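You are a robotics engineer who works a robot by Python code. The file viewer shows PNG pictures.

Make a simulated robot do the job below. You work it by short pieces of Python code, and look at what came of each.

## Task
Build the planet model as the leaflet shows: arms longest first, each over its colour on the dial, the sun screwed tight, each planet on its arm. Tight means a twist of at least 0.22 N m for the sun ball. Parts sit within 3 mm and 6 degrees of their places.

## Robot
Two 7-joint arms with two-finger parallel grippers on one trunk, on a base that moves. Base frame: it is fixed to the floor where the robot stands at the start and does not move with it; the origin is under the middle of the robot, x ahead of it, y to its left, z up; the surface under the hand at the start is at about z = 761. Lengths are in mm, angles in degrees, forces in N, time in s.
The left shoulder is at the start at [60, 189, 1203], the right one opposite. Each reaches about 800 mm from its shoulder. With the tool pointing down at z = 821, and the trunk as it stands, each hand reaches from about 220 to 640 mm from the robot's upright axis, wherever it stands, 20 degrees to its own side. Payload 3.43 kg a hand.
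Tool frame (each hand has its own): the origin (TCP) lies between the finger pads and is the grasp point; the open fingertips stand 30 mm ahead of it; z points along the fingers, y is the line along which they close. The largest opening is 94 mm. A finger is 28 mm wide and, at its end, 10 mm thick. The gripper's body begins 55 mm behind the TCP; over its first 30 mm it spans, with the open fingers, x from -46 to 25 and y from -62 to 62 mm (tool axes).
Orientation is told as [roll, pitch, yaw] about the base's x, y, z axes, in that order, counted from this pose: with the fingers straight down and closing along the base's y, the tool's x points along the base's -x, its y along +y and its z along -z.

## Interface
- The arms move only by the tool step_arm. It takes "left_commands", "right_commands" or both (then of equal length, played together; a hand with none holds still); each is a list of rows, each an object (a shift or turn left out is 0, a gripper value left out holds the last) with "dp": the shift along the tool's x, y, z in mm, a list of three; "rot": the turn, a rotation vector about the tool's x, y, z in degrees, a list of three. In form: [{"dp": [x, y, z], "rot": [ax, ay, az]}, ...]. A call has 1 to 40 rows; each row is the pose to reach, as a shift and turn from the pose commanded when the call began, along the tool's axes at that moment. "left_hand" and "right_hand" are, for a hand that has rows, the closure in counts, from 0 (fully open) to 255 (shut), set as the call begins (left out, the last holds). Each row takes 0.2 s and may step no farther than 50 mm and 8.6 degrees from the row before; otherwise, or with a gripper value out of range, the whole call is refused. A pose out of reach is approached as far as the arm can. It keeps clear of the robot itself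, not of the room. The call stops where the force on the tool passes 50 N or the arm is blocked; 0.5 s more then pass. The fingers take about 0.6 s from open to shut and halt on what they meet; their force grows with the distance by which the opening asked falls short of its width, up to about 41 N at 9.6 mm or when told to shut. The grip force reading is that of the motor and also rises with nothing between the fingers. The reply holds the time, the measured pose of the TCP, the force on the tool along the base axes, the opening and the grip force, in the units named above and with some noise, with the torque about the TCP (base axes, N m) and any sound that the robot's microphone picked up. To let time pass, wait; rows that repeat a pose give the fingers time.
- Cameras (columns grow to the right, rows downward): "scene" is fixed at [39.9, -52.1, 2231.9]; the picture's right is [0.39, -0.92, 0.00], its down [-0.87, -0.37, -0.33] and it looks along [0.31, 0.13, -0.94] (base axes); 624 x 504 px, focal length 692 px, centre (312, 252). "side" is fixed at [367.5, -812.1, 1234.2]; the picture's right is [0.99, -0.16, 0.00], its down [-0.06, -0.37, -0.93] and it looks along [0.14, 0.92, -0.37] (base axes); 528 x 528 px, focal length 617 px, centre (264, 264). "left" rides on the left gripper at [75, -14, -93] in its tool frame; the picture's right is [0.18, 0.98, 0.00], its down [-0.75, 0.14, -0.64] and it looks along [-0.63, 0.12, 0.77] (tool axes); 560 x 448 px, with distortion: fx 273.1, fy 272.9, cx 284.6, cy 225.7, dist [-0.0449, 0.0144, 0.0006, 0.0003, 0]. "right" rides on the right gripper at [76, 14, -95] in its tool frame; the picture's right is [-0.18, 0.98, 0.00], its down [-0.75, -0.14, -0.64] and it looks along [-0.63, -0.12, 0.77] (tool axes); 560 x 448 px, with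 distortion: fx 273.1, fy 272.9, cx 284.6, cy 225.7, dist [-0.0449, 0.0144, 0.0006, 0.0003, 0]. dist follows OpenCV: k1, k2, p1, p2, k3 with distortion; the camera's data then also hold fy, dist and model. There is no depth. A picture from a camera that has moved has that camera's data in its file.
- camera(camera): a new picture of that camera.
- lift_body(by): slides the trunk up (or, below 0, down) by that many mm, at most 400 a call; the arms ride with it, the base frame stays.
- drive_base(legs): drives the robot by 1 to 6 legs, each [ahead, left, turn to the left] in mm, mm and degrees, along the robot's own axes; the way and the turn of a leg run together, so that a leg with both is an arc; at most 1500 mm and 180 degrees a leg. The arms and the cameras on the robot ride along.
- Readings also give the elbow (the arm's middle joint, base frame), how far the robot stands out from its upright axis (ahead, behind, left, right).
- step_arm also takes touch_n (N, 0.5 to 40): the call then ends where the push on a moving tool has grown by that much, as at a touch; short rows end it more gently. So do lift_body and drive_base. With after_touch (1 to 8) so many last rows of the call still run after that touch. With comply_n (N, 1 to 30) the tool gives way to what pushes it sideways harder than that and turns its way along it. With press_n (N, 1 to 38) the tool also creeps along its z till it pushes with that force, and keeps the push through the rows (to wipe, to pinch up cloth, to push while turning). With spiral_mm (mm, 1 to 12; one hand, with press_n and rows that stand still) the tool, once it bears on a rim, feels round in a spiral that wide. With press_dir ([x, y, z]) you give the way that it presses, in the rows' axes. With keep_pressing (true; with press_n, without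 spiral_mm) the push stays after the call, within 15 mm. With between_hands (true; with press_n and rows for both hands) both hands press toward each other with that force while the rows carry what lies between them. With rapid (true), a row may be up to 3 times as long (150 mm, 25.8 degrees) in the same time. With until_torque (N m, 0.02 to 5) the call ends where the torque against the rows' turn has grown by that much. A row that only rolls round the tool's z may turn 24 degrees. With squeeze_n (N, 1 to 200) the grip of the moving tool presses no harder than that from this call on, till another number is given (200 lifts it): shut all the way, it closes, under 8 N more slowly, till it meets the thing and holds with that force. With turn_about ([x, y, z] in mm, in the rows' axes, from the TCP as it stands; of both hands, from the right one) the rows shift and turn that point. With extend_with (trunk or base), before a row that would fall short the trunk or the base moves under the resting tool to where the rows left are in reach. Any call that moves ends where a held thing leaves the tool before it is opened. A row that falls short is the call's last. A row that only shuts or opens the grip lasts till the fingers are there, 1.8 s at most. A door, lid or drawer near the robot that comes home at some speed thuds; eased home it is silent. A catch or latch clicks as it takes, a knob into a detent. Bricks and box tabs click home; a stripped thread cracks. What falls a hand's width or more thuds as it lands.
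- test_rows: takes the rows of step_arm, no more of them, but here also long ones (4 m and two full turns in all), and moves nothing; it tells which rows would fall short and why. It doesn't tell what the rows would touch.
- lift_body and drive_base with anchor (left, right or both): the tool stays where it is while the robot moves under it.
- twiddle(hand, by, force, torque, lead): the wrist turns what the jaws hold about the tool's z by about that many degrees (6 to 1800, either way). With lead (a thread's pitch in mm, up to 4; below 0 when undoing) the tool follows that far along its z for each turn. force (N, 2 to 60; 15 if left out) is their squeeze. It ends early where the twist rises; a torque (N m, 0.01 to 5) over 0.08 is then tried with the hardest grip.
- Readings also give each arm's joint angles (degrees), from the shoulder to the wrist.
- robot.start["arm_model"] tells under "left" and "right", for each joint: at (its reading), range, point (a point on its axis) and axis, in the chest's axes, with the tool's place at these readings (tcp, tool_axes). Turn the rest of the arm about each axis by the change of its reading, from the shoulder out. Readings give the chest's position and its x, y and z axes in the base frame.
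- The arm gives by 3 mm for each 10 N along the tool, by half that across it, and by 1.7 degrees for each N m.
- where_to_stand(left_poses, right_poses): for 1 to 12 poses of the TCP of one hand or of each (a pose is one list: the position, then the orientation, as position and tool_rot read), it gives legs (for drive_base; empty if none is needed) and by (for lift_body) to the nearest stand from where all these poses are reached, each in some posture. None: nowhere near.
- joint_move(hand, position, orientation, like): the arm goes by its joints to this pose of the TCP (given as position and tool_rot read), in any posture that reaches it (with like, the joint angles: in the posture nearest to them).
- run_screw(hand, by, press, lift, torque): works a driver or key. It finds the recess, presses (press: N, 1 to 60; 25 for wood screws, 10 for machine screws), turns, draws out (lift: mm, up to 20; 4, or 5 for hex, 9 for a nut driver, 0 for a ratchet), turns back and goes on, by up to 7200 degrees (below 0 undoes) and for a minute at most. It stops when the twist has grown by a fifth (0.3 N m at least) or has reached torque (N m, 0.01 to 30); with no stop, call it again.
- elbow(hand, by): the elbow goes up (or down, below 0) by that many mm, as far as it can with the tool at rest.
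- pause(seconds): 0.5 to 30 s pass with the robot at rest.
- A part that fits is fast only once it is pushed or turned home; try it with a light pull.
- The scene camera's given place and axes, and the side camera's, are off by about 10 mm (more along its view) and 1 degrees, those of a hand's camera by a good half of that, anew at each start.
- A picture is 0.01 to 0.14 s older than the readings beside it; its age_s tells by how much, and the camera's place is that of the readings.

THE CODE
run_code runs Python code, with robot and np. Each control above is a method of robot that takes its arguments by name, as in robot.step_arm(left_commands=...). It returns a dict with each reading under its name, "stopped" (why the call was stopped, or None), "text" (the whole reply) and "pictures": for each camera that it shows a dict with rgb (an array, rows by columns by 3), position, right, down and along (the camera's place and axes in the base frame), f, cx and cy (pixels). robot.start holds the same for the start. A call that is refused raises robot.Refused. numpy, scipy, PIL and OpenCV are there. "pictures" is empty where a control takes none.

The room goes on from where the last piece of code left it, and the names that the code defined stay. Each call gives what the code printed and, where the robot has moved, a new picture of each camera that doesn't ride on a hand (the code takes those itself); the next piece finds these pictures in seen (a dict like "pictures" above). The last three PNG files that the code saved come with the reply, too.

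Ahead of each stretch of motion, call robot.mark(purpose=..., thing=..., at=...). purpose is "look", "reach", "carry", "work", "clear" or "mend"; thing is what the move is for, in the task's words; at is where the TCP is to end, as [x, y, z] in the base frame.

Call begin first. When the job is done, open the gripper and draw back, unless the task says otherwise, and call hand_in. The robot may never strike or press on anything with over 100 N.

Request:
begin()

```text
The code runs in /workdir/runs/start0.
time: 0.0
left_position: [233.2, 502.7, 1035.5]
left_tool_rot: [-0.2, 0.0, 0.2]
left_force: [0.3, 0.3, -1.2]
left_moment: [-0.01, -0.02, 0.02]
left_width: 94.1
left_finger_force: 0.1
left_joint angles: [61.0, 16.9, 25.4, 104.2, 0.0, 33.5, -61.0]
left_elbow: [146.4, 343.5, 1448.6]
right_position: [345.1, -60.1, 1013.5]
right_tool_rot: [-0.1, 0.0, 0.0]
right_force: [0.5, -0.2, -0.3]
right_moment: [-0.01, 0.03, 0.03]
right_width: 94.0
right_finger_force: 0.1
right_joint angles: [-24.3, 16.4, 24.0, 116.6, 0.0, 23.0, 24.3]
right_elbow: [219.2, -114.7, 1454.9]
trunk travel left (down, up): [-775.0, 215.0]
robot x, y, heading: [3.9, 1.1, 0.1]
stands out: [397.0, 230.0, 565.0, 274.0]
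chest position: [0.9, 1.8, 1201.7]
chest axes: [[1.0, 0.0, -0.0009], [0.0, 1.0, -0.0013], [0.0009, 0.0013, 1.0]]
at 0 s; pictures: scene, side
```

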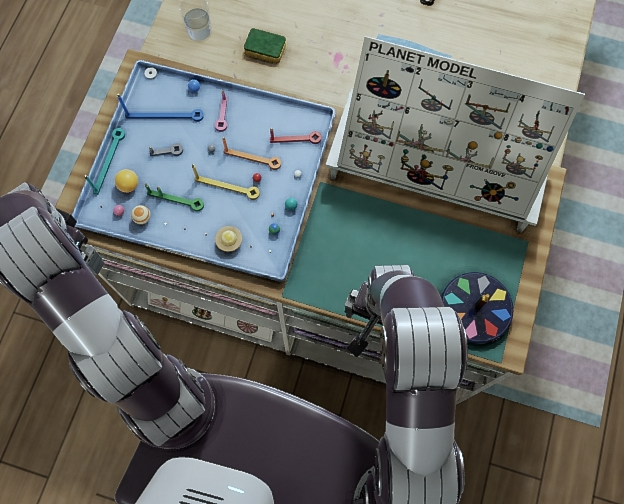

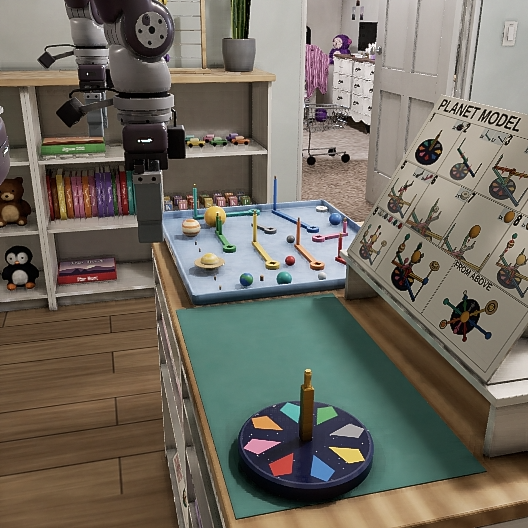

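```python
import numpy as np, cv2
from PIL import Image
print(robot.start.keys())
print(robot.start['arm_model'])
def save(p,name,scale=1,box=None):
    im=Image.fromarray(p['rgb'] if isinstance(p,dict) else p)
    if box: im=im.crop(box)
    if scale!=1: im=im.resize((int(im.width*scale),int(im.height*scale)),Image.LANCZOS)
    im.save(name)
pl=robot.camera(camera='left'); pr=robot.camera(camera='right')
print(pl['text'])
print({k:v for k,v in pr['pictures']['right'].items() if k!='rgb'})
save(pl['pictures']['left'],'l.png',2); save(pr['pictures']['right'],'r.png',2)
save(robot.start['pictures']['scene'],'s.png',4,(320,20,600,240))
```

```text
dict_keys(['stopped', 'text', 'time', 'left_position', 'left_tool_rot', 'left_force', 'left_moment', 'left_width', 'left_finger_force', 'left_joint angles', 'left_elbow', 'right_position', 'right_tool_rot', 'right_force', 'right_moment', 'right_width', 'right_finger_force', 'right_joint angles', 'right_elbow', 'trunk travel left (down, up)', 'robot x, y, heading', 'stands out', 'chest position', 'chest axes', 'pictures', 'arm_model'])
{'left': {'at': [61.03, 16.92, 25.37, 104.18, -0.01, 33.53, -61.01], 'range': [[-129.0, 129.0], [-18.0, 155.0], [-26.0, 95.0], [2.0, 147.0], [-164.0, 164.0], [-115.0, 55.0], [-172.0, 172.0]], 'point': [[59.0, 187.4, -99.3], [59.0, 187.3, 0.7], [81.2, 227.5, 152.7], [145.3, 343.3, 247.0], [182.5, 410.5, 194.1], [231.9, 499.6, 40.9], [231.9, 499.7, -29.1]], 'axis': [[-0.0009, -0.0013, 1.0], [-0.8748, 0.4844, -0.0001], [-0.8748, 0.4844, -0.0001], [-0.8748, 0.4844, -0.0001], [-0.2683, -0.4844, 0.8327], [-0.8747, 0.4846, 0.0], [-0.0008, -0.0015, 1.0]], 'slides': [False, False, False, False, False, False, False], 'tcp': [232.0, 499.9, -164.1], 'tool_axes': [[-1.0, 0.0, -0.0008], [0.0, 1.0, 0.0015], [0.0008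, 0.0015, -1.0]]}, 'right': {'at': [-24.3, 16.36, 24.03, 116.64, 0.03, 22.96, 24.26], 'range': [[-129.0, 129.0], [-18.0, 155.0], [-26.0, 95.0], [2.0, 147.0], [-164.0, 164.0], [-115.0, 55.0], [-172.0, 172.0]], 'point': [[59.0, -190.2, -99.8], [59.0, -190.4, 0.2], [99.6, -172.2, 152.6], [217.3, -119.1, 251.2], [277.3, -92.0, 185.2], [342.9, -62.2, 15.9], [342.9, -62.1, -54.1]], 'axis': [[0.0009, 0.0013, -1.0], [-0.4115, 0.9114, 0.0008], [-0.4115, 0.9114, 0.0008], [-0.4115, 0.9114, 0.0008], [0.3565, 0.1618, -0.9202], [-0.411, 0.9116, 0.001], [0.0009, 0.0015, -1.0]], 'slides': [False, False, False, False, False, False, False], 'tcp': [343.1, -61.9, -189.1], 'tool_axes': [[-1.0, -0.0001, -0.0009], [-0.0001, 1.0, 0.0015], [0.0009, 0.0015, -1.0]]}}
taken
{'position': array([ 269.9,  -44.8, 1107.5]), 'right': array([ 0.1848,  0.9828, -0.0027]), 'down': array([ 0.7542, -0.14  ,  0.6414]), 'along': array([ 0.63  , -0.1206, -0.7672]), 'f': 273.1, 'cx': 284.6, 'cy': 225.7, 'fy': 272.9, 'dist': array([-0.0449,  0.0144,  0.0006,  0.0003,  0.    ]), 'model': 'radial', 'age_s': 0.02}
at 0 s; pictures: l.png, r.png, s.png
```

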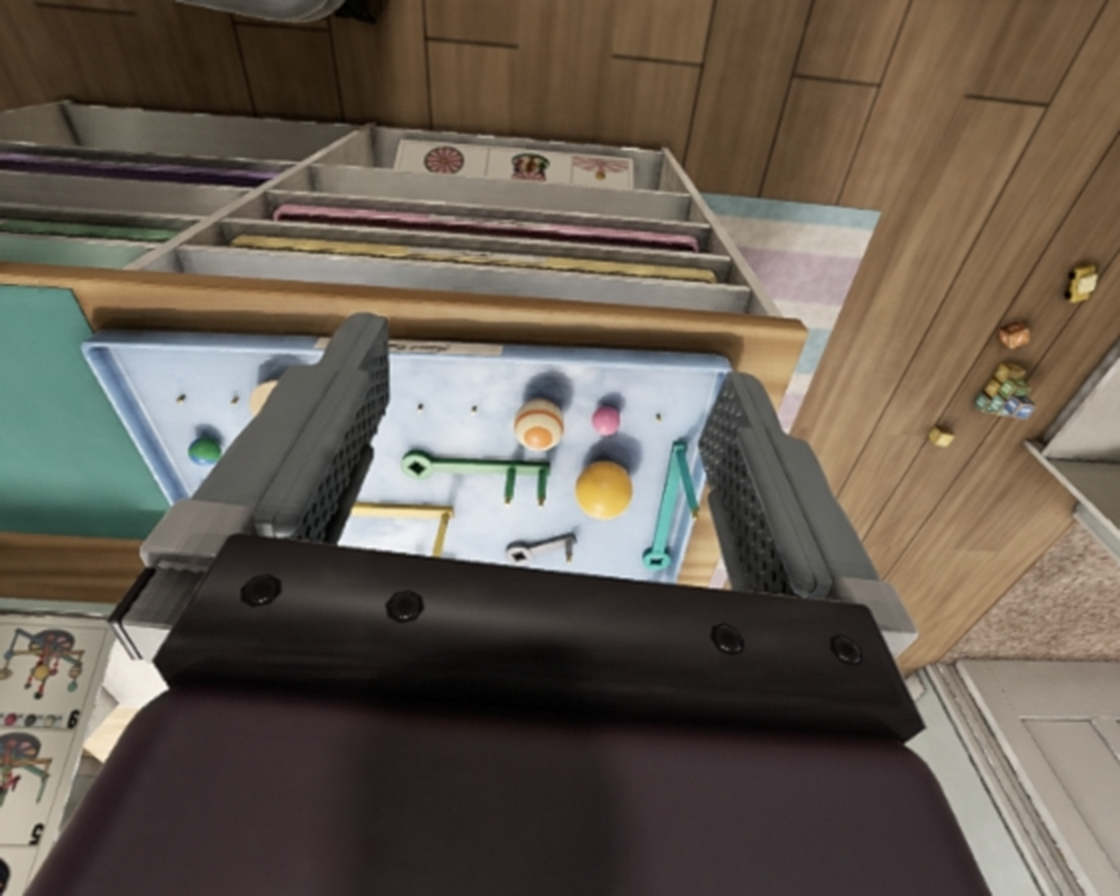

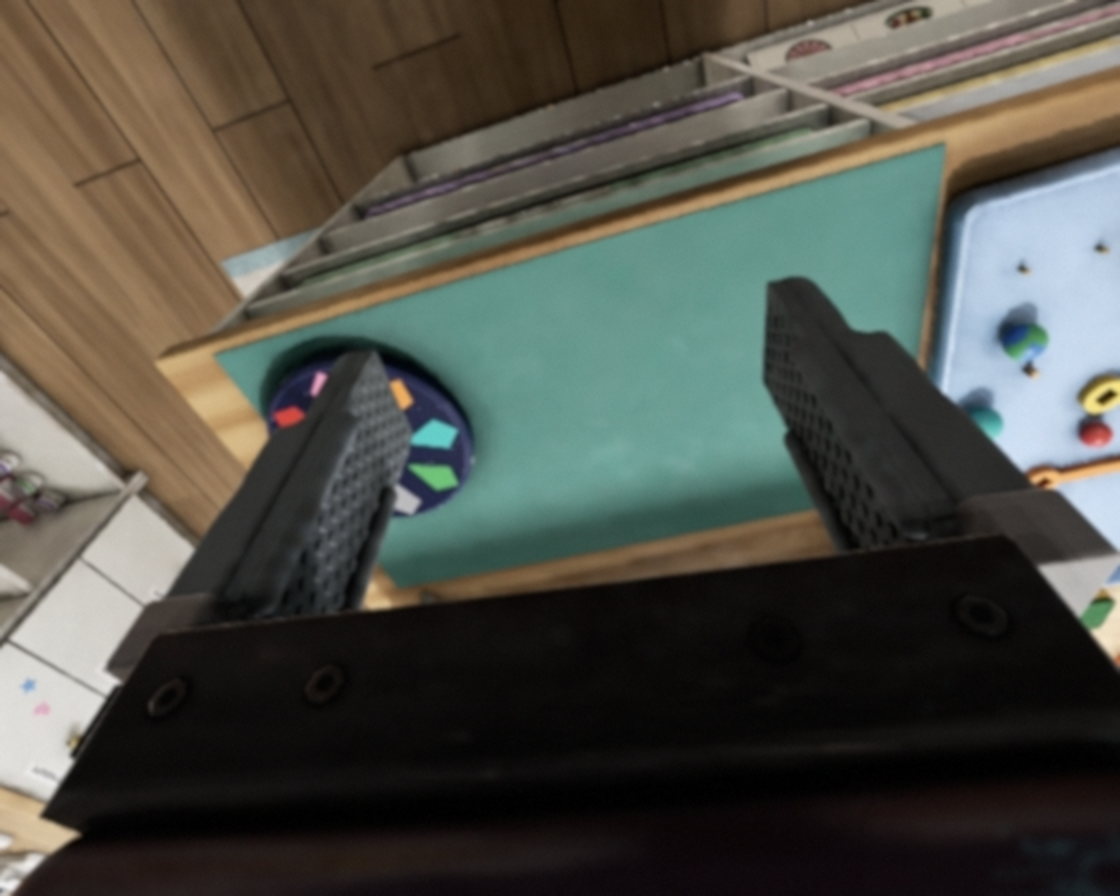

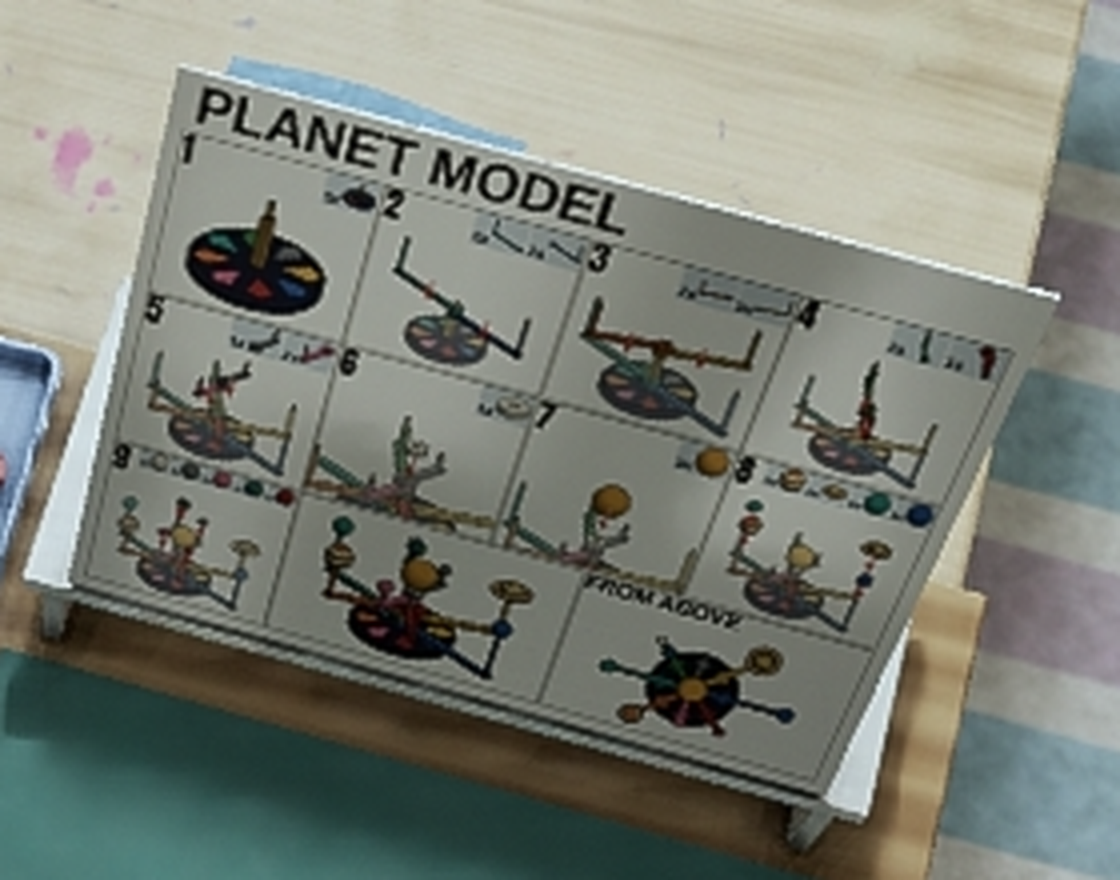

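```python
def avg(cam,n=6):
    ps=[robot.camera(camera=cam)['pictures'][cam] for i in range(n)]
    p=dict(ps[0]); p['rgb']=np.mean([q['rgb'].astype(float) for q in ps],0).round().astype(np.uint8)
    return p
S0=avg('scene',8); D0=avg('side',8)
save(S0,'s.png',4,(60,40,350,300))
save(D0,'d.png',4,(150,160,370,320))
save(D0,'d2.png',4,(330,80,528,400))
print({k:v for k,v in S0.items() if k!='rgb'});print({k:v for k,v in D0.items() if k!='rgb'})
```

```text
{'position': array([  39.9,  -52.1, 2231.9]), 'right': array([ 0.3934, -0.9194,  0.    ]), 'down': array([-0.8668, -0.371 , -0.3332]), 'along': array([ 0.3063,  0.1311, -0.9429]), 'f': 692.4, 'cx': 312.0, 'cy': 252.0, 'age_s': 0.025}
{'position': array([ 367.5, -812.1, 1234.2]), 'right': array([ 0.9878, -0.1555,  0.    ]), 'down': array([-0.0578, -0.3674, -0.9283]), 'along': array([ 0.1443,  0.917 , -0.3719]), 'f': 616.8, 'cx': 264.0, 'cy': 264.0, 'age_s': 0.032}
at 0 s; pictures: s.png, d.png, d2.png
```

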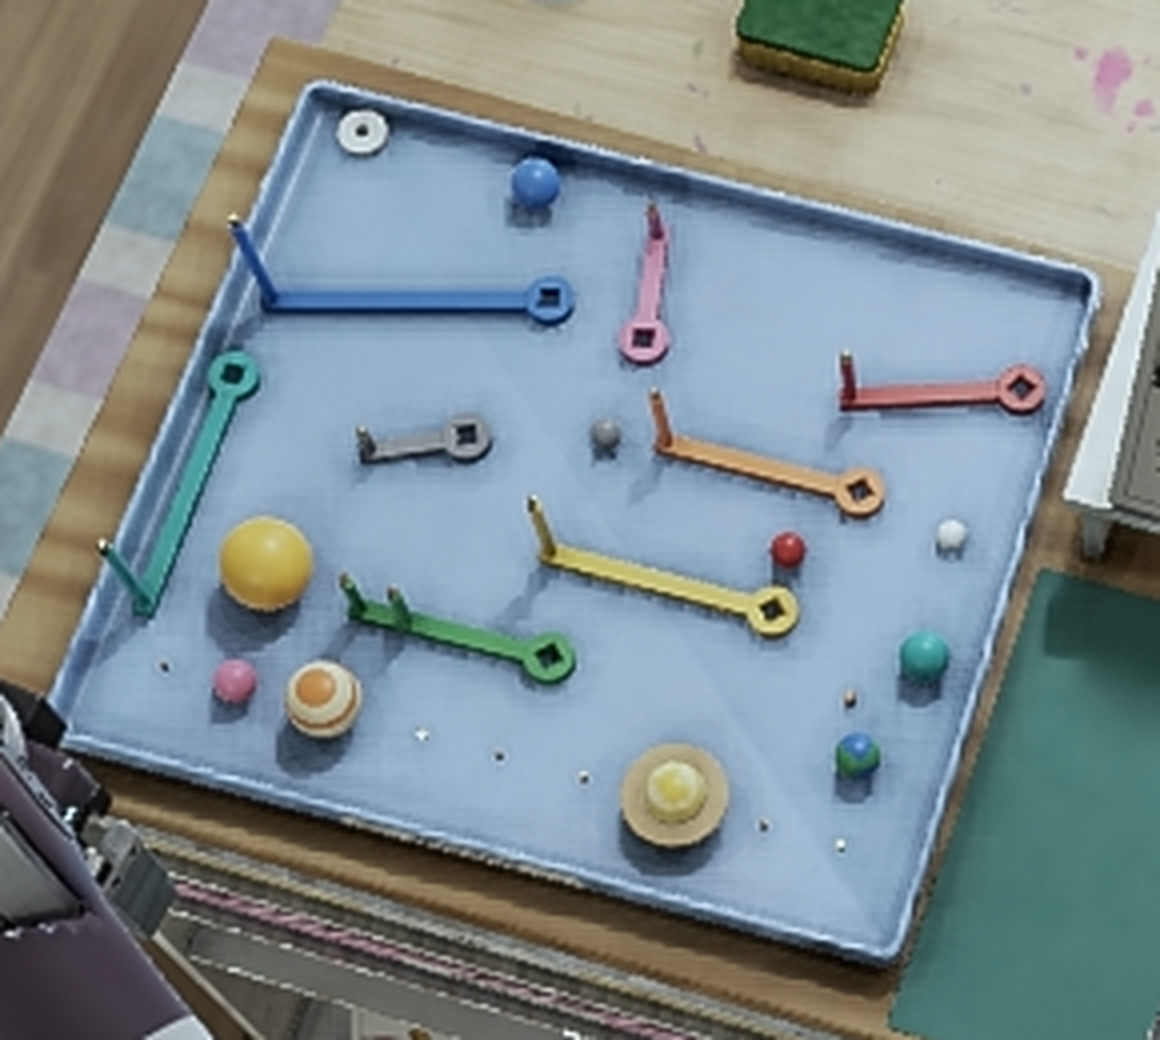

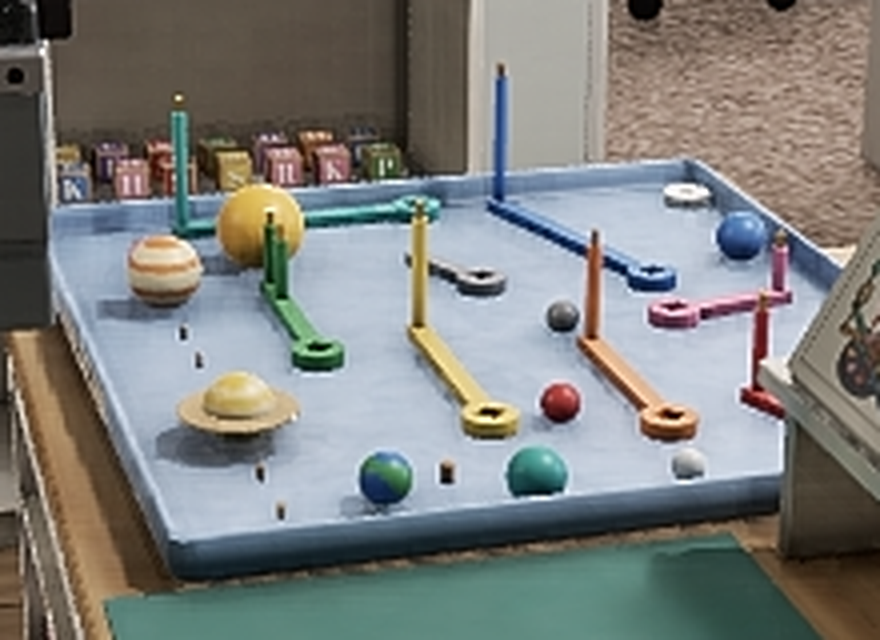

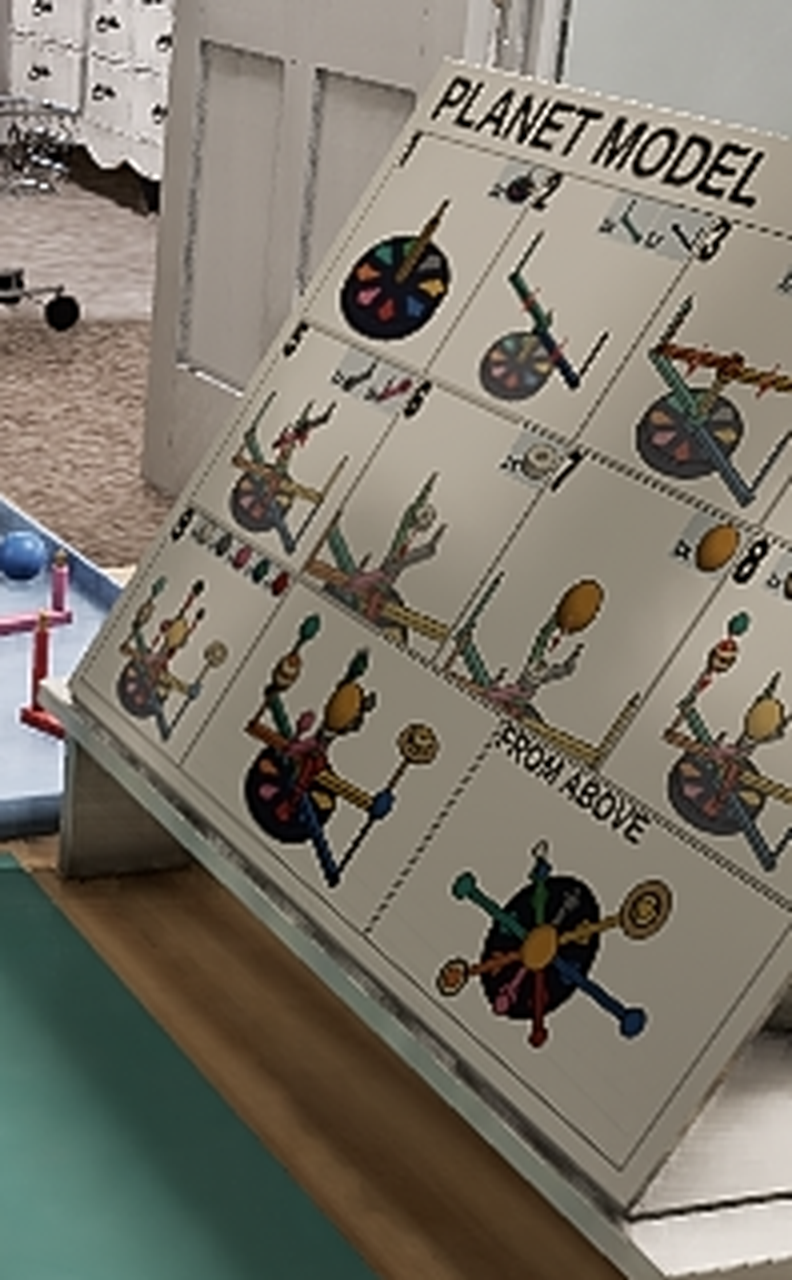

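```python
def ray(p,u,v):
    if 'dist' in p and p.get('dist') is not None:
        K=np.array([[p['f'],0,p['cx']],[0,p['fy'],p['cy']],[0,0,1]])
        x,y=cv2.undistortPoints(np.array([[[u,v]]],float),K,np.array(p['dist']))[0,0]
    else:
        x=(u-p['cx'])/p['f']; y=(v-p['cy'])/p['f']
    d=x*np.array(p['right'])+y*np.array(p['down'])+np.array(p['along'])
    return np.array(p['position'],float),d/np.linalg.norm(d)
def onz(p,u,v,z):
    o,d=ray(p,u,v); return o+d*(z-o[2])/d[2]
def proj(p,X):
    X=np.asarray(X,float); q=X-np.array(p['position'])
    z=q@np.array(p['along']); x=q@np.array(p['right'])/z; y=q@np.array(p['down'])/z
    if 'dist' in p and p.get('dist') is not None:
        k1,k2,p1,p2,k3=p['dist']; r2=x*x+y*y; f=1+k1*r2+k2*r2*r2+k3*r2**3
        x,y=x*f+2*p1*x*y+p2*(r2+2*x*x), y*f+p1*(r2+2*y*y)+2*p2*x*y
    return np.stack([p['f']*x+p['cx'],p.get('fy',p['f'])*y+p['cy']],-1)
def tri(*obs):
    A=np.zeros((3,3));b=np.zeros(3);rs=[]
    for p,u,v in obs:
        o,d=ray(p,u,v); M=np.eye(3)-np.outer(d,d); A+=M;b+=M@o; rs.append((o,M))
    X=np.linalg.solve(A,b)
    return X,[round(float(np.linalg.norm(M@(X-o))),1) for o,M in rs]
def top(p,z,xr,yr,s,name=None,grid=50):
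    # top view: up=+x, left=+y
    xs=np.arange(xr[1],xr[0],-1/s); ys=np.arange(yr[1],yr[0],-1/s)
    Y,X=np.meshgrid(ys,xs); uv=proj(p,np.stack([X,Y,np.full_like(X,z)],-1)).astype(np.float32)
    im=cv2.remap(p['rgb'],uv[...,0],uv[...,1],cv2.INTER_CUBIC)
    if grid:
        for x in np.arange(np.ceil(xr[0]/grid)*grid,xr[1],grid):
            r=int(round((xr[1]-x)*s)); cv2.putText(im,str(int(x)),(0,r),0,0.4,(255,255,0),1)
            for y in np.arange(np.ceil(yr[0]/grid)*grid,yr[1],grid):
                c=int(round((yr[1]-y)*s)); cv2.drawMarker(im,(c,r),(255,255,0),cv2.MARKER_CROSS,7,1)
        for y in np.arange(np.ceil(yr[0]/grid)*grid,yr[1],grid):
            c=int(round((yr[1]-y)*s)); cv2.putText(im,str(int(y)),(c,12),0,0.4,(255,255,0),1)
    if name: Image.fromarray(im).save(name)
    return im
top(S0,765,(200,950),(-400,750),1.2,'t.png')
save(S0,'s.png',8,(430,260,530,360))
save(D0,'d.png',6,(220,350,400,510))
```

```text
at 0 s; pictures: t.png, s.png, d.png
```

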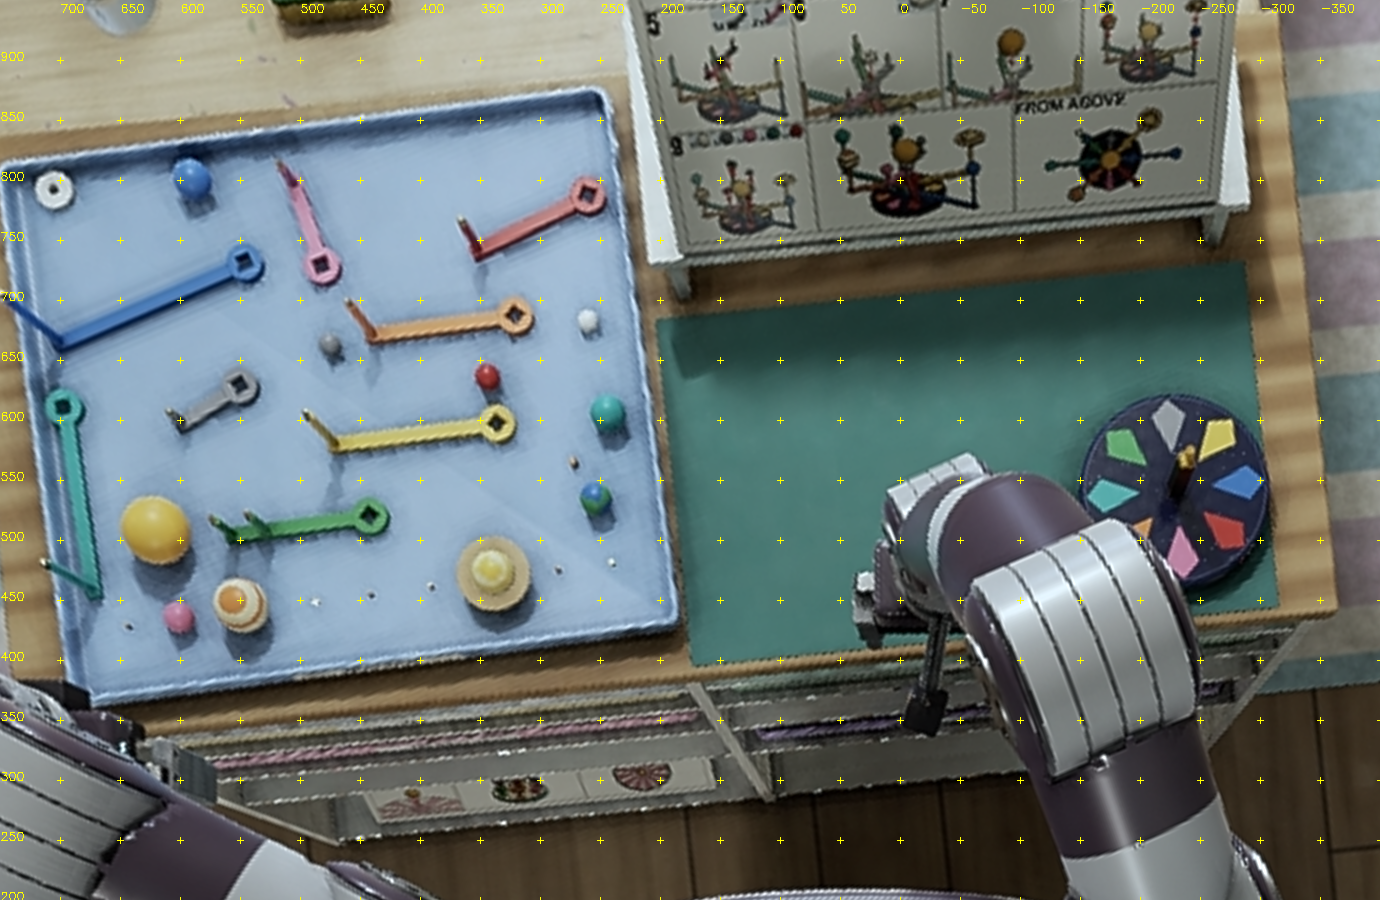

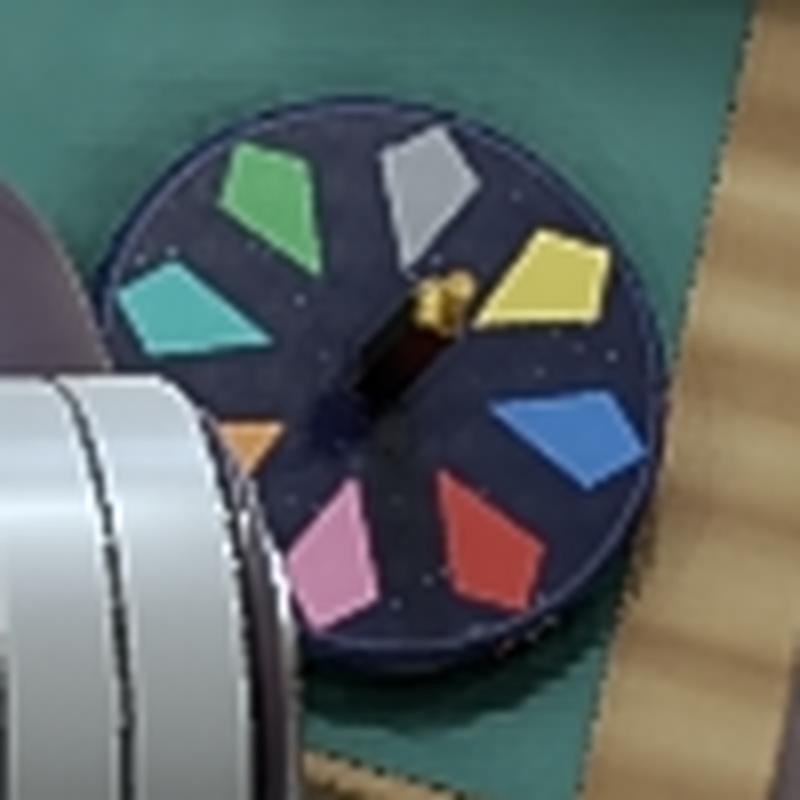

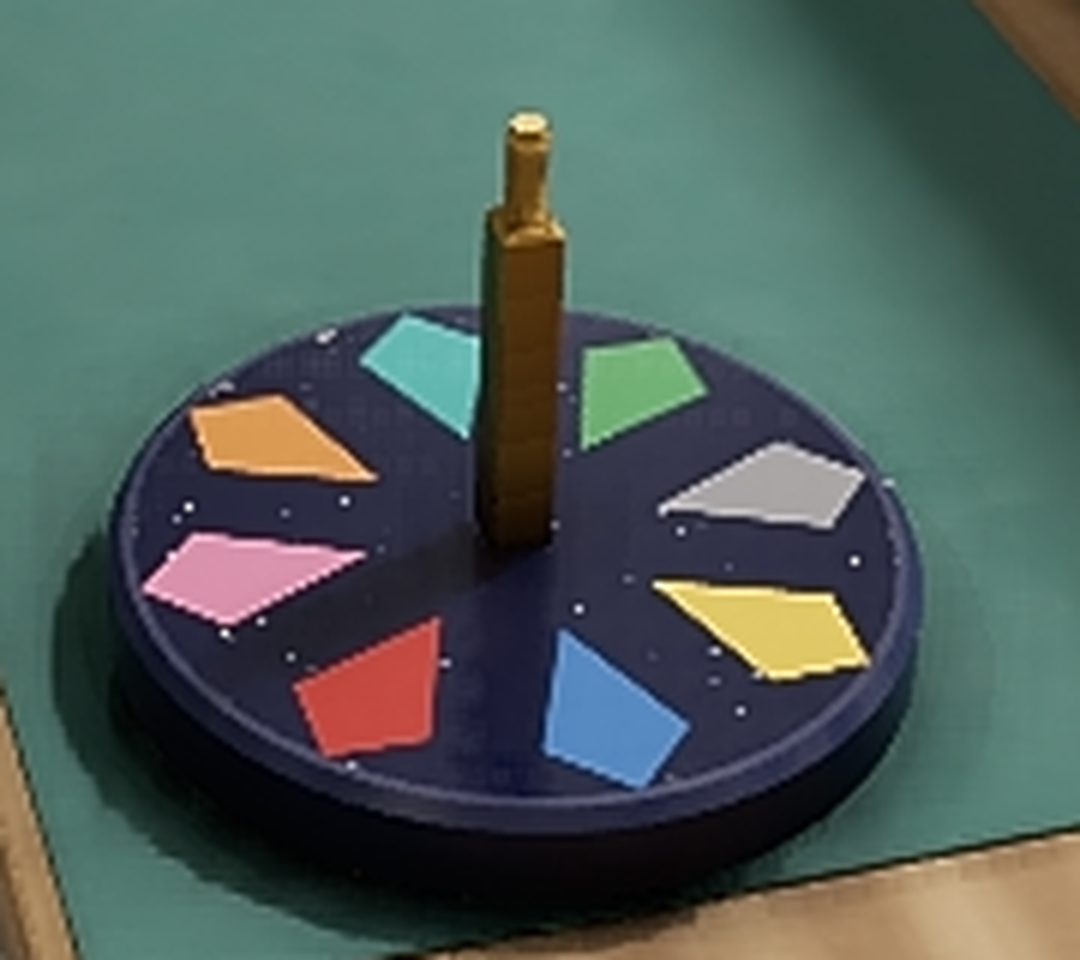

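```python
L0=avg('left',8); R0=avg('right',8)
S0=avg('scene',16); D0=avg('side',16)
# rectify leaflet from scene
src=np.float32([[320+180/4,20+68/4],[320+1058/4,20+296/4],[320+818/4,20+790/4],[320+72/4,20+585/4]])
dst=np.float32([[0,0],[1600,0],[1600,1130],[0,1130]])
H=cv2.getPerspectiveTransform(src,dst)
im=cv2.warpPerspective(S0['rgb'],H,(1600,1130),flags=cv2.INTER_LANCZOS4)
im=np.clip((im/255.)**0.7*1.25,0,1)
Image.fromarray((im*255).astype(np.uint8)).save('leaf.png')
save(L0,'l.png',5,(170,160,380,300))
save(D0,'d.png',7,(170,170,360,300))
```

```text
at 0 s; pictures: leaf.png, l.png, d.png
```

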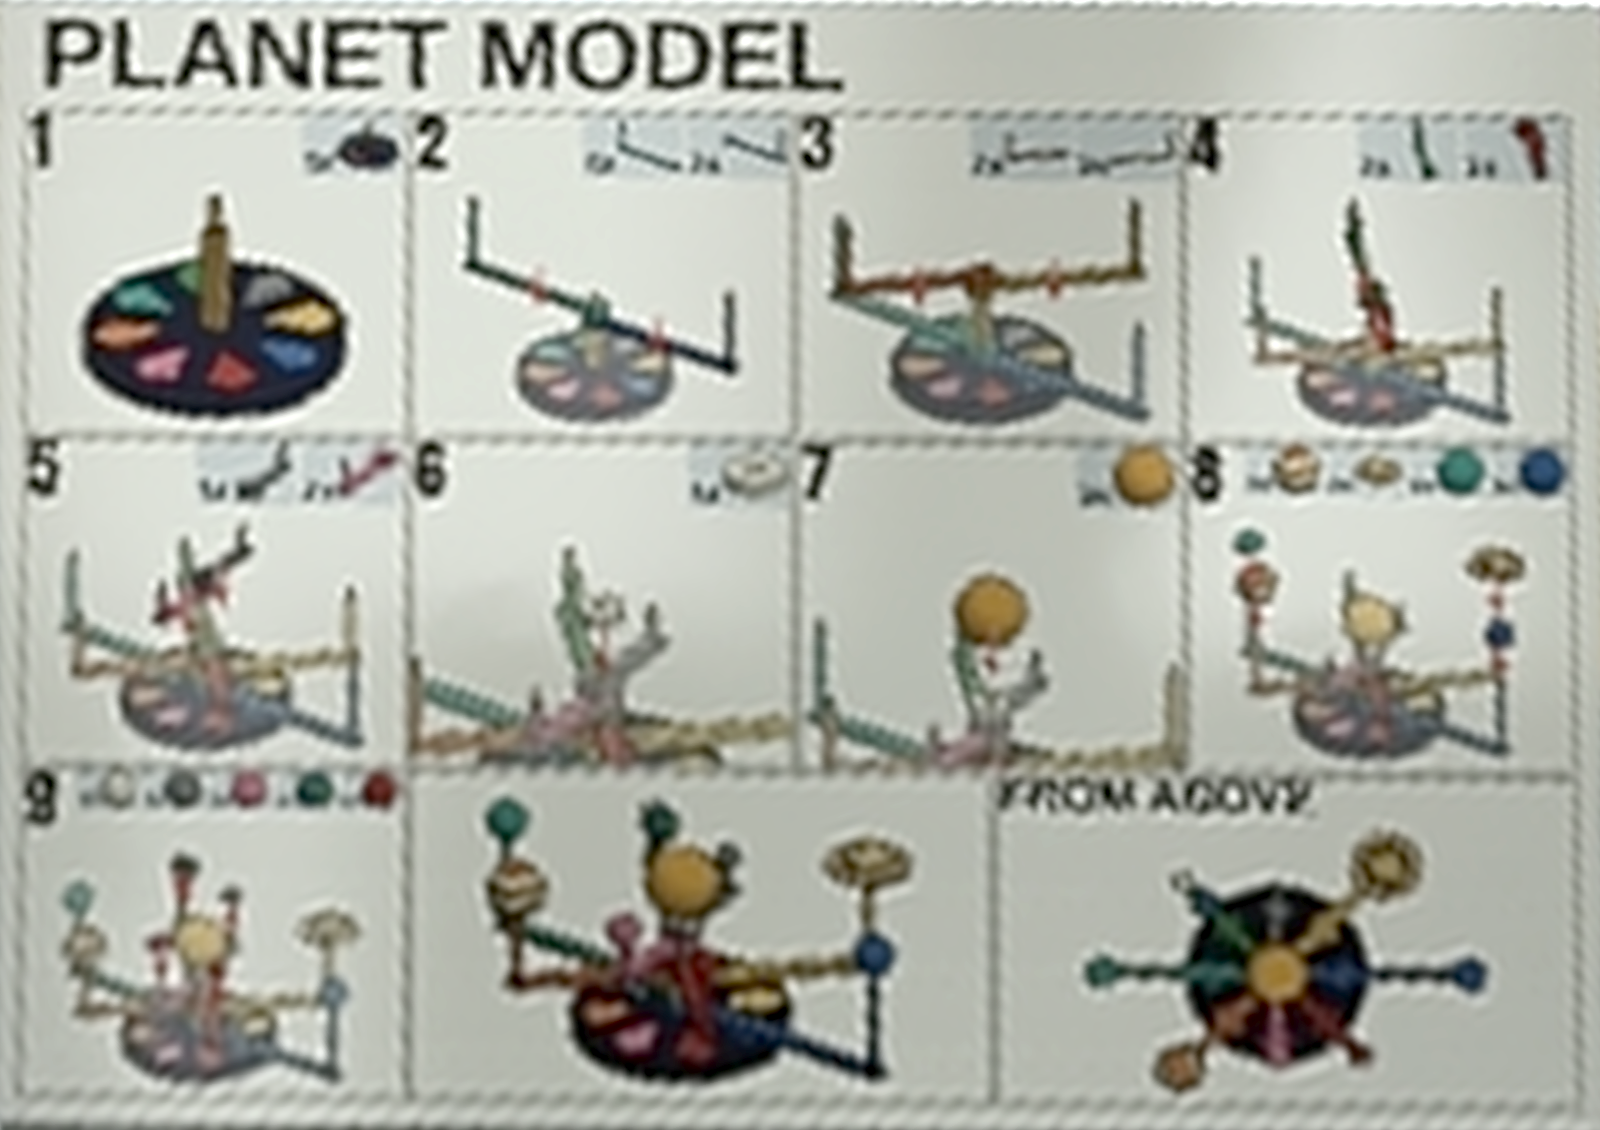

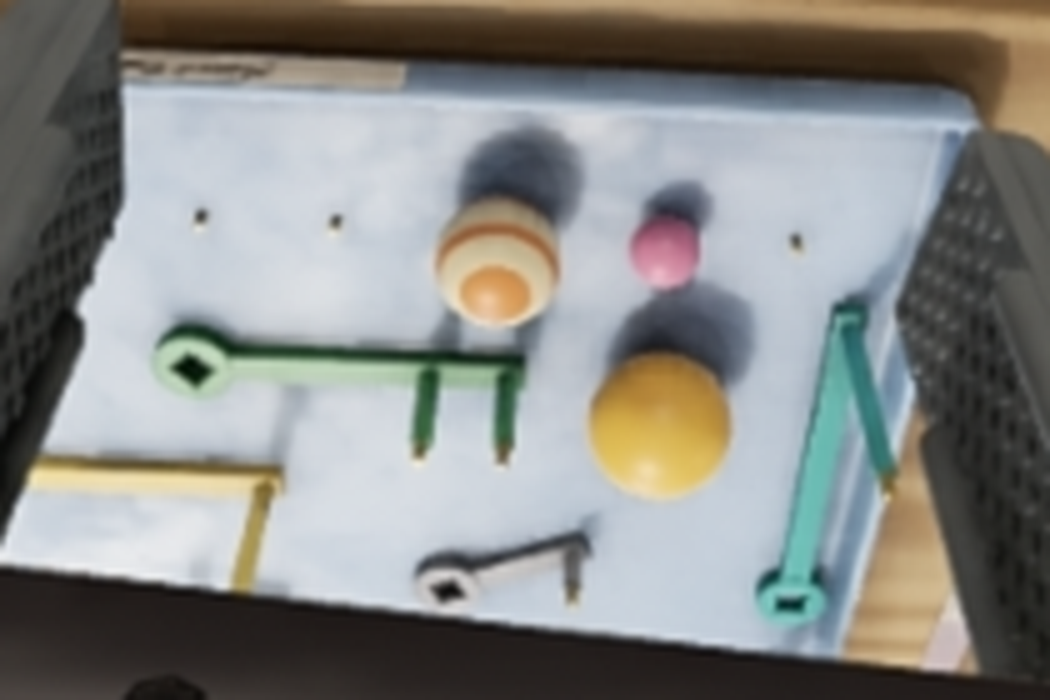

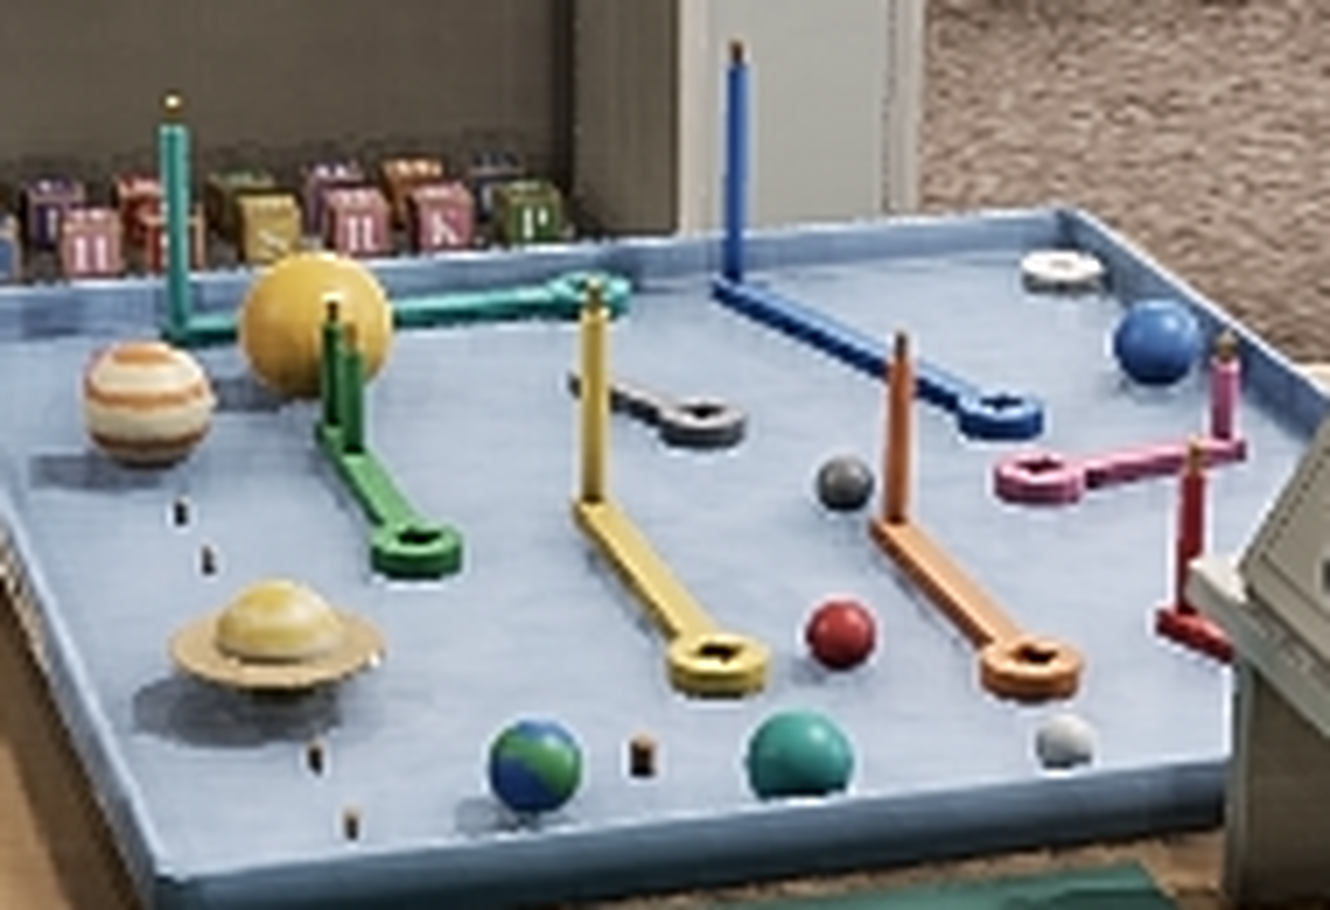

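```python
from scipy.optimize import least_squares
from scipy.spatial.transform import Rotation as Rot
def cv_(d,o,s): return {k:(o[0]+v[0]/s-0.5,o[1]+v[1]/s-0.5) for k,v in d.items()}
oS=cv_(dict(blue_h=(549,298),blue_t=(233,219),teal_h=(233,374),teal_t=(103,545),yellow_h=(772,609),yellow_t=(533,501),orange_h=(860,492),orange_t=(656,394),red_h=(1021,387),red_t=(846,356),green_h=(549,656),moon_t=(345,578),green_t=(394,592),pink_h=(644,339),pink_t=(652,205),grey_h=(466,436),grey_t=(363,432),collar=(362,131),neptune=(535,182),mercury=(606,434),mars=(788,550),moon=(951,534),uranus=(924,655),earth=(857,755),saturn=(675,794),jupiter=(323,699),venus=(235,681),sun=(266,564)),(60,40),4)
oS.update(cv_(dict(di_teal=(275,343),di_green=(321,276),di_grey=(406,272),di_yellow=(474,326),di_blue=(491,406),di_red=(441,472),di_pink=(355,479),di_orange=(284,424),do_teal=(117,294),do_green=(239,143),do_grey=(442,125),do_yellow=(611,249),do_blue=(646,454),do_red=(524,611),do_pink=(318,630),screw=(458,286)),(430,260),8))
oD=cv_(dict(blue_h=(1000,408),blue_t=(737,44),teal_h=(592,284),teal_t=(173,98),yellow_h=(717,655),yellow_t=(594,282),orange_h=(1031,659),orange_t=(901,336),red_t=(1197,442),green_h=(416,541),moon_t=(332,299),green_t=(351,326),pink_h=(1038,468),pink_t=(1227,337),grey_h=(702,412),collar=(1062,264),neptune=(1157,343),mercury=(845,483),mars=(841,634),moon=(1064,741),uranus=(800,761),earth=(535,766),saturn=(277,650),jupiter=(148,404),sun=(316,326)),(170,170),7)
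oD.update(cv_(dict(screw=(528,123),di_teal=(467,437),di_green=(584,449),di_grey=(659,513),di_yellow=(653,581),di_blue=(563,629),di_red=(439,618),di_pink=(366,554),di_orange=(378,480),do_teal=(406,315),do_green=(671,338),do_grey=(866,476),do_yellow=(871,664),do_blue=(642,790),do_red=(328,758),do_pink=(141,589),do_orange=(189,408)),(220,350),6))
oL=cv_(dict(green_h=(192,368),green_t=(418,458),moon_t=(503,460),grey_h=(447,588),grey_t=(573,600),teal_h=(790,603),teal_t=(888,490),jupiter=(497,262),venus=(665,252),sun=(660,427)),(170,160),5)
def adj(p,c):
    # c: 3 shift (camera axes), 3 rotvec deg (camera axes)
    q=dict(p); A=np.array([p['right'],p['down'],p['along']],float).T
    U,_,Vt=np.linalg.svd(A); A=U@Vt
    B=A@Rot.from_rotvec(np.radians(c[3:6])).as_matrix()
    q['position']=np.array(p['position'])+A@np.array(c[:3]); q['right'],q['down'],q['along']=B.T
    return q
views=[('S',S0,oS),('D',D0,oD),('L',L0,oL)]
names=sorted(set(oS)|set(oD))
X0={n:onz(S0,*oS[n],780) if n in oS else onz(D0,*oD[n],780) for n in names}
sig={'S':[6,6,12,.6,.6,.6],'D':[6,6,12,.6,.6,.6],'L':[3,3,5,.4,.4,.4]}
def res(x):
    C={k:x[6*i:6*i+6] for i,k in enumerate('SDL')}; P=dict(zip(names,x[20:].reshape(-1,3))); zh,zd=x[18:20]; r=[]
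    for k,p,o in views:
        q=adj(p,C[k]); ns=list(o)
        r+=list(((proj(q,np.array([P[n] for n in ns]))-np.array([o[n] for n in ns]))/0.3).ravel())
    for k in C: r+=list(C[k]/sig[k])
    for n in names:
        if n.endswith('_h'): r.append((P[n][2]-zh)/0.2)
        if n[:3] in('di_','do_'): r.append((P[n][2]-zd)/0.2)
    return np.array(r)
x0=np.r_[np.zeros(18),773,785,np.array([X0[n] for n in names]).ravel()]
sol=least_squares(res,x0,loss='soft_l1'); x=sol.x
np.set_printoptions(precision=2,suppress=True,linewidth=150)
print(x[:18].reshape(3,6),x[18:20],np.sqrt(np.mean(sol.fun**2)))
P=dict(zip(names,x[20:].reshape(-1,3))); CAL={k:x[6*i:6*i+6] for i,k in enumerate('SDL')}
for n in names: print(n,P[n])
for c in 'blue teal yellow orange red green pink grey'.split():
    d=P[c+'_t']-P[c+'_h']; print(c,np.hypot(*d[:2]).round(1),d[2].round(1),np.degrees(np.arctan2(d[1],d[0])).round(1))
d=P['moon_t']-P['green_h'];print(np.hypot(*d[:2]),d[2])
cd=np.mean([P[n] for n in names if n[:3] in('di_','do_')],0);print(cd)
for n in names:
    if n[:3]=='do_': d=P[n]-cd; print(n,np.hypot(*d[:2]).round(1),np.degrees(np.arctan2(d[1],d[0])).round(1))
```

```text
[[ 1.08 -0.08 10.56 -0.98  0.44  0.23]
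 [ 4.23  0.95  0.18 -0.51  0.49 -0.58]
 [ 0.59 -0.35 -4.35  0.08  0.12  0.42]] [766.73 777.28] 0.4671146228576637
blue_h [706.68 514.38 766.69]
blue_t [643.1  666.35 853.3 ]
collar [766.21 668.76 766.34]
di_blue [ 519.88 -275.8   777.34]
di_green [ 536.64 -223.2   777.24]
di_grey [ 546.47 -244.39  777.2 ]
di_orange [ 494.12 -227.11  777.25]
di_pink [ 487.55 -249.11  777.28]
di_red [ 497.7  -269.38  777.33]
di_teal [ 514.19 -216.93  777.34]
di_yellow [ 539.78 -264.94  777.33]
do_blue [ 523.75 -318.76  777.28]
do_green [ 563.37 -190.02  777.31]
do_grey [ 589.71 -239.72  777.26]
do_orange [ 460.7  -199.08  777.28]
do_pink [ 444.04 -253.04  777.3 ]
do_red [ 470.79 -302.56  777.22]
do_teal [ 510.33 -173.8   777.27]
do_yellow [ 573.77 -292.9   777.26]
earth [512.03 228.86 771.1 ]
green_h [500.17 414.15 766.69]
green_t [488.77 497.68 808.27]
grey_h [606.24 519.25 766.72]
grey_t [577.41 566.93 788.39]
jupiter [424.24 514.62 779.23]
mars [612.49 316.5  768.57]
mercury [639.41 444.83 767.2 ]
moon [658.2  234.52 767.67]
moon_t [485.27 526.27 808.17]
neptune [771.2  554.03 773.14]
orange_h [663.15 293.89 766.76]
orange_t [648.04 409.24 827.2 ]
pink_h [704.1  451.27 766.75]
pink_t [770.23 472.36 801.6 ]
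red_h [762.01 234.15 766.73]
red_t [716.17 322.79 820.17]
saturn [450.29 311.78 774.17]
screw [ 516.64 -244.92  867.77]
sun [484.44 581.98 781.82]
teal_h [590.03 662.98 766.74]
teal_t [440.27 640.41 845.61]
uranus [581.43 217.96 773.25]
venus [416.56 569.08 771.11]
yellow_h [575.53 310.15 766.72]
yellow_t [557.92 439.98 838.05]
blue 164.7 86.6 112.7
teal 151.4 78.9 -171.4
yellow 131.0 71.3 97.7
orange 116.3 60.4 97.5
red 99.8 53.4 117.3
green 84.3 41.6 97.8
pink 69.4 34.9 17.7
grey 55.7 21.7 121.2
113.11163069369901 41.47427432023278
[ 517.05 -246.3   777.28]
do_blue 72.8 -84.7
do_green 72.9 50.5
do_grey 73.0 5.2
do_orange 73.5 140.0
do_pink 73.3 -174.7
do_red 72.8 -129.4
do_teal 72.8 95.3
do_yellow 73.4 -39.4
at 0 s; pictures: none, as the robot has not moved
```

```python
Sc=adj(S0,CAL['S']); Dc=adj(D0,CAL['D'])
save(D0,'d.png',5,(40,60,220,260))
save(S0,'s.png',3,(60,240,480,504))
for nm,pose in dict(blue=[694,544,795,0,0,113],collar=[766,669,795,0,0,0],nep=[771,554,795,0,0,0],red=[747,262,795,0,0,117],dial=[520,-278,810,0,0,-85]).items():
    print(nm,robot.where_to_stand(left_poses=[pose])['text'])
for u,v in [(200,374),(260,387),(330,415),(375,438)]:
    print([onz(Sc,u,v,z)[:2] for z in (150,250,350,1000)])
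print('table front',[onz(Sc,u,v,755)[:2] for u,v in [(100,254),(285,302),(524,373)]])
print(help(robot.step_arm))
```

```text
blue legs: [[75.0, 450.0, 0.0], [0.0, 0.0, -90.0]]
by: -100.0
collar legs: None
by: None
nep legs: None
by: None
red legs: [[75.0, 75.0, 0.0], [0.0, 0.0, -60.0]]
by: -200.0
dial legs: [[75.0, 75.0, 0.0], [0.0, 0.0, -60.0]]
by: -100.0
[array([204.01, 364.24]), array([196.27, 344.17]), array([188.53, 324.1 ]), array([138.22, 193.62])]
[array([238.4 , 184.03]), array([229.  , 172.65]), array([219.6 , 161.28]), array([158.49,  87.33])]
[array([243.9 , -37.82]), array([234.24, -38.49]), array([224.57, -39.16]), array([161.74, -43.5 ])]
[array([ 234.27, -182.72]), array([ 225.07, -176.4 ]), array([ 215.87, -170.07]), array([ 156.06, -128.96])]
table front [array([310.78, 563.63]), array([370.14, 140.15]), array([ 424.98, -386.97])]
Help on function call in module __main__:

call(**given)

None
at 0 s; pictures: scene, side, d.png, s.png
```

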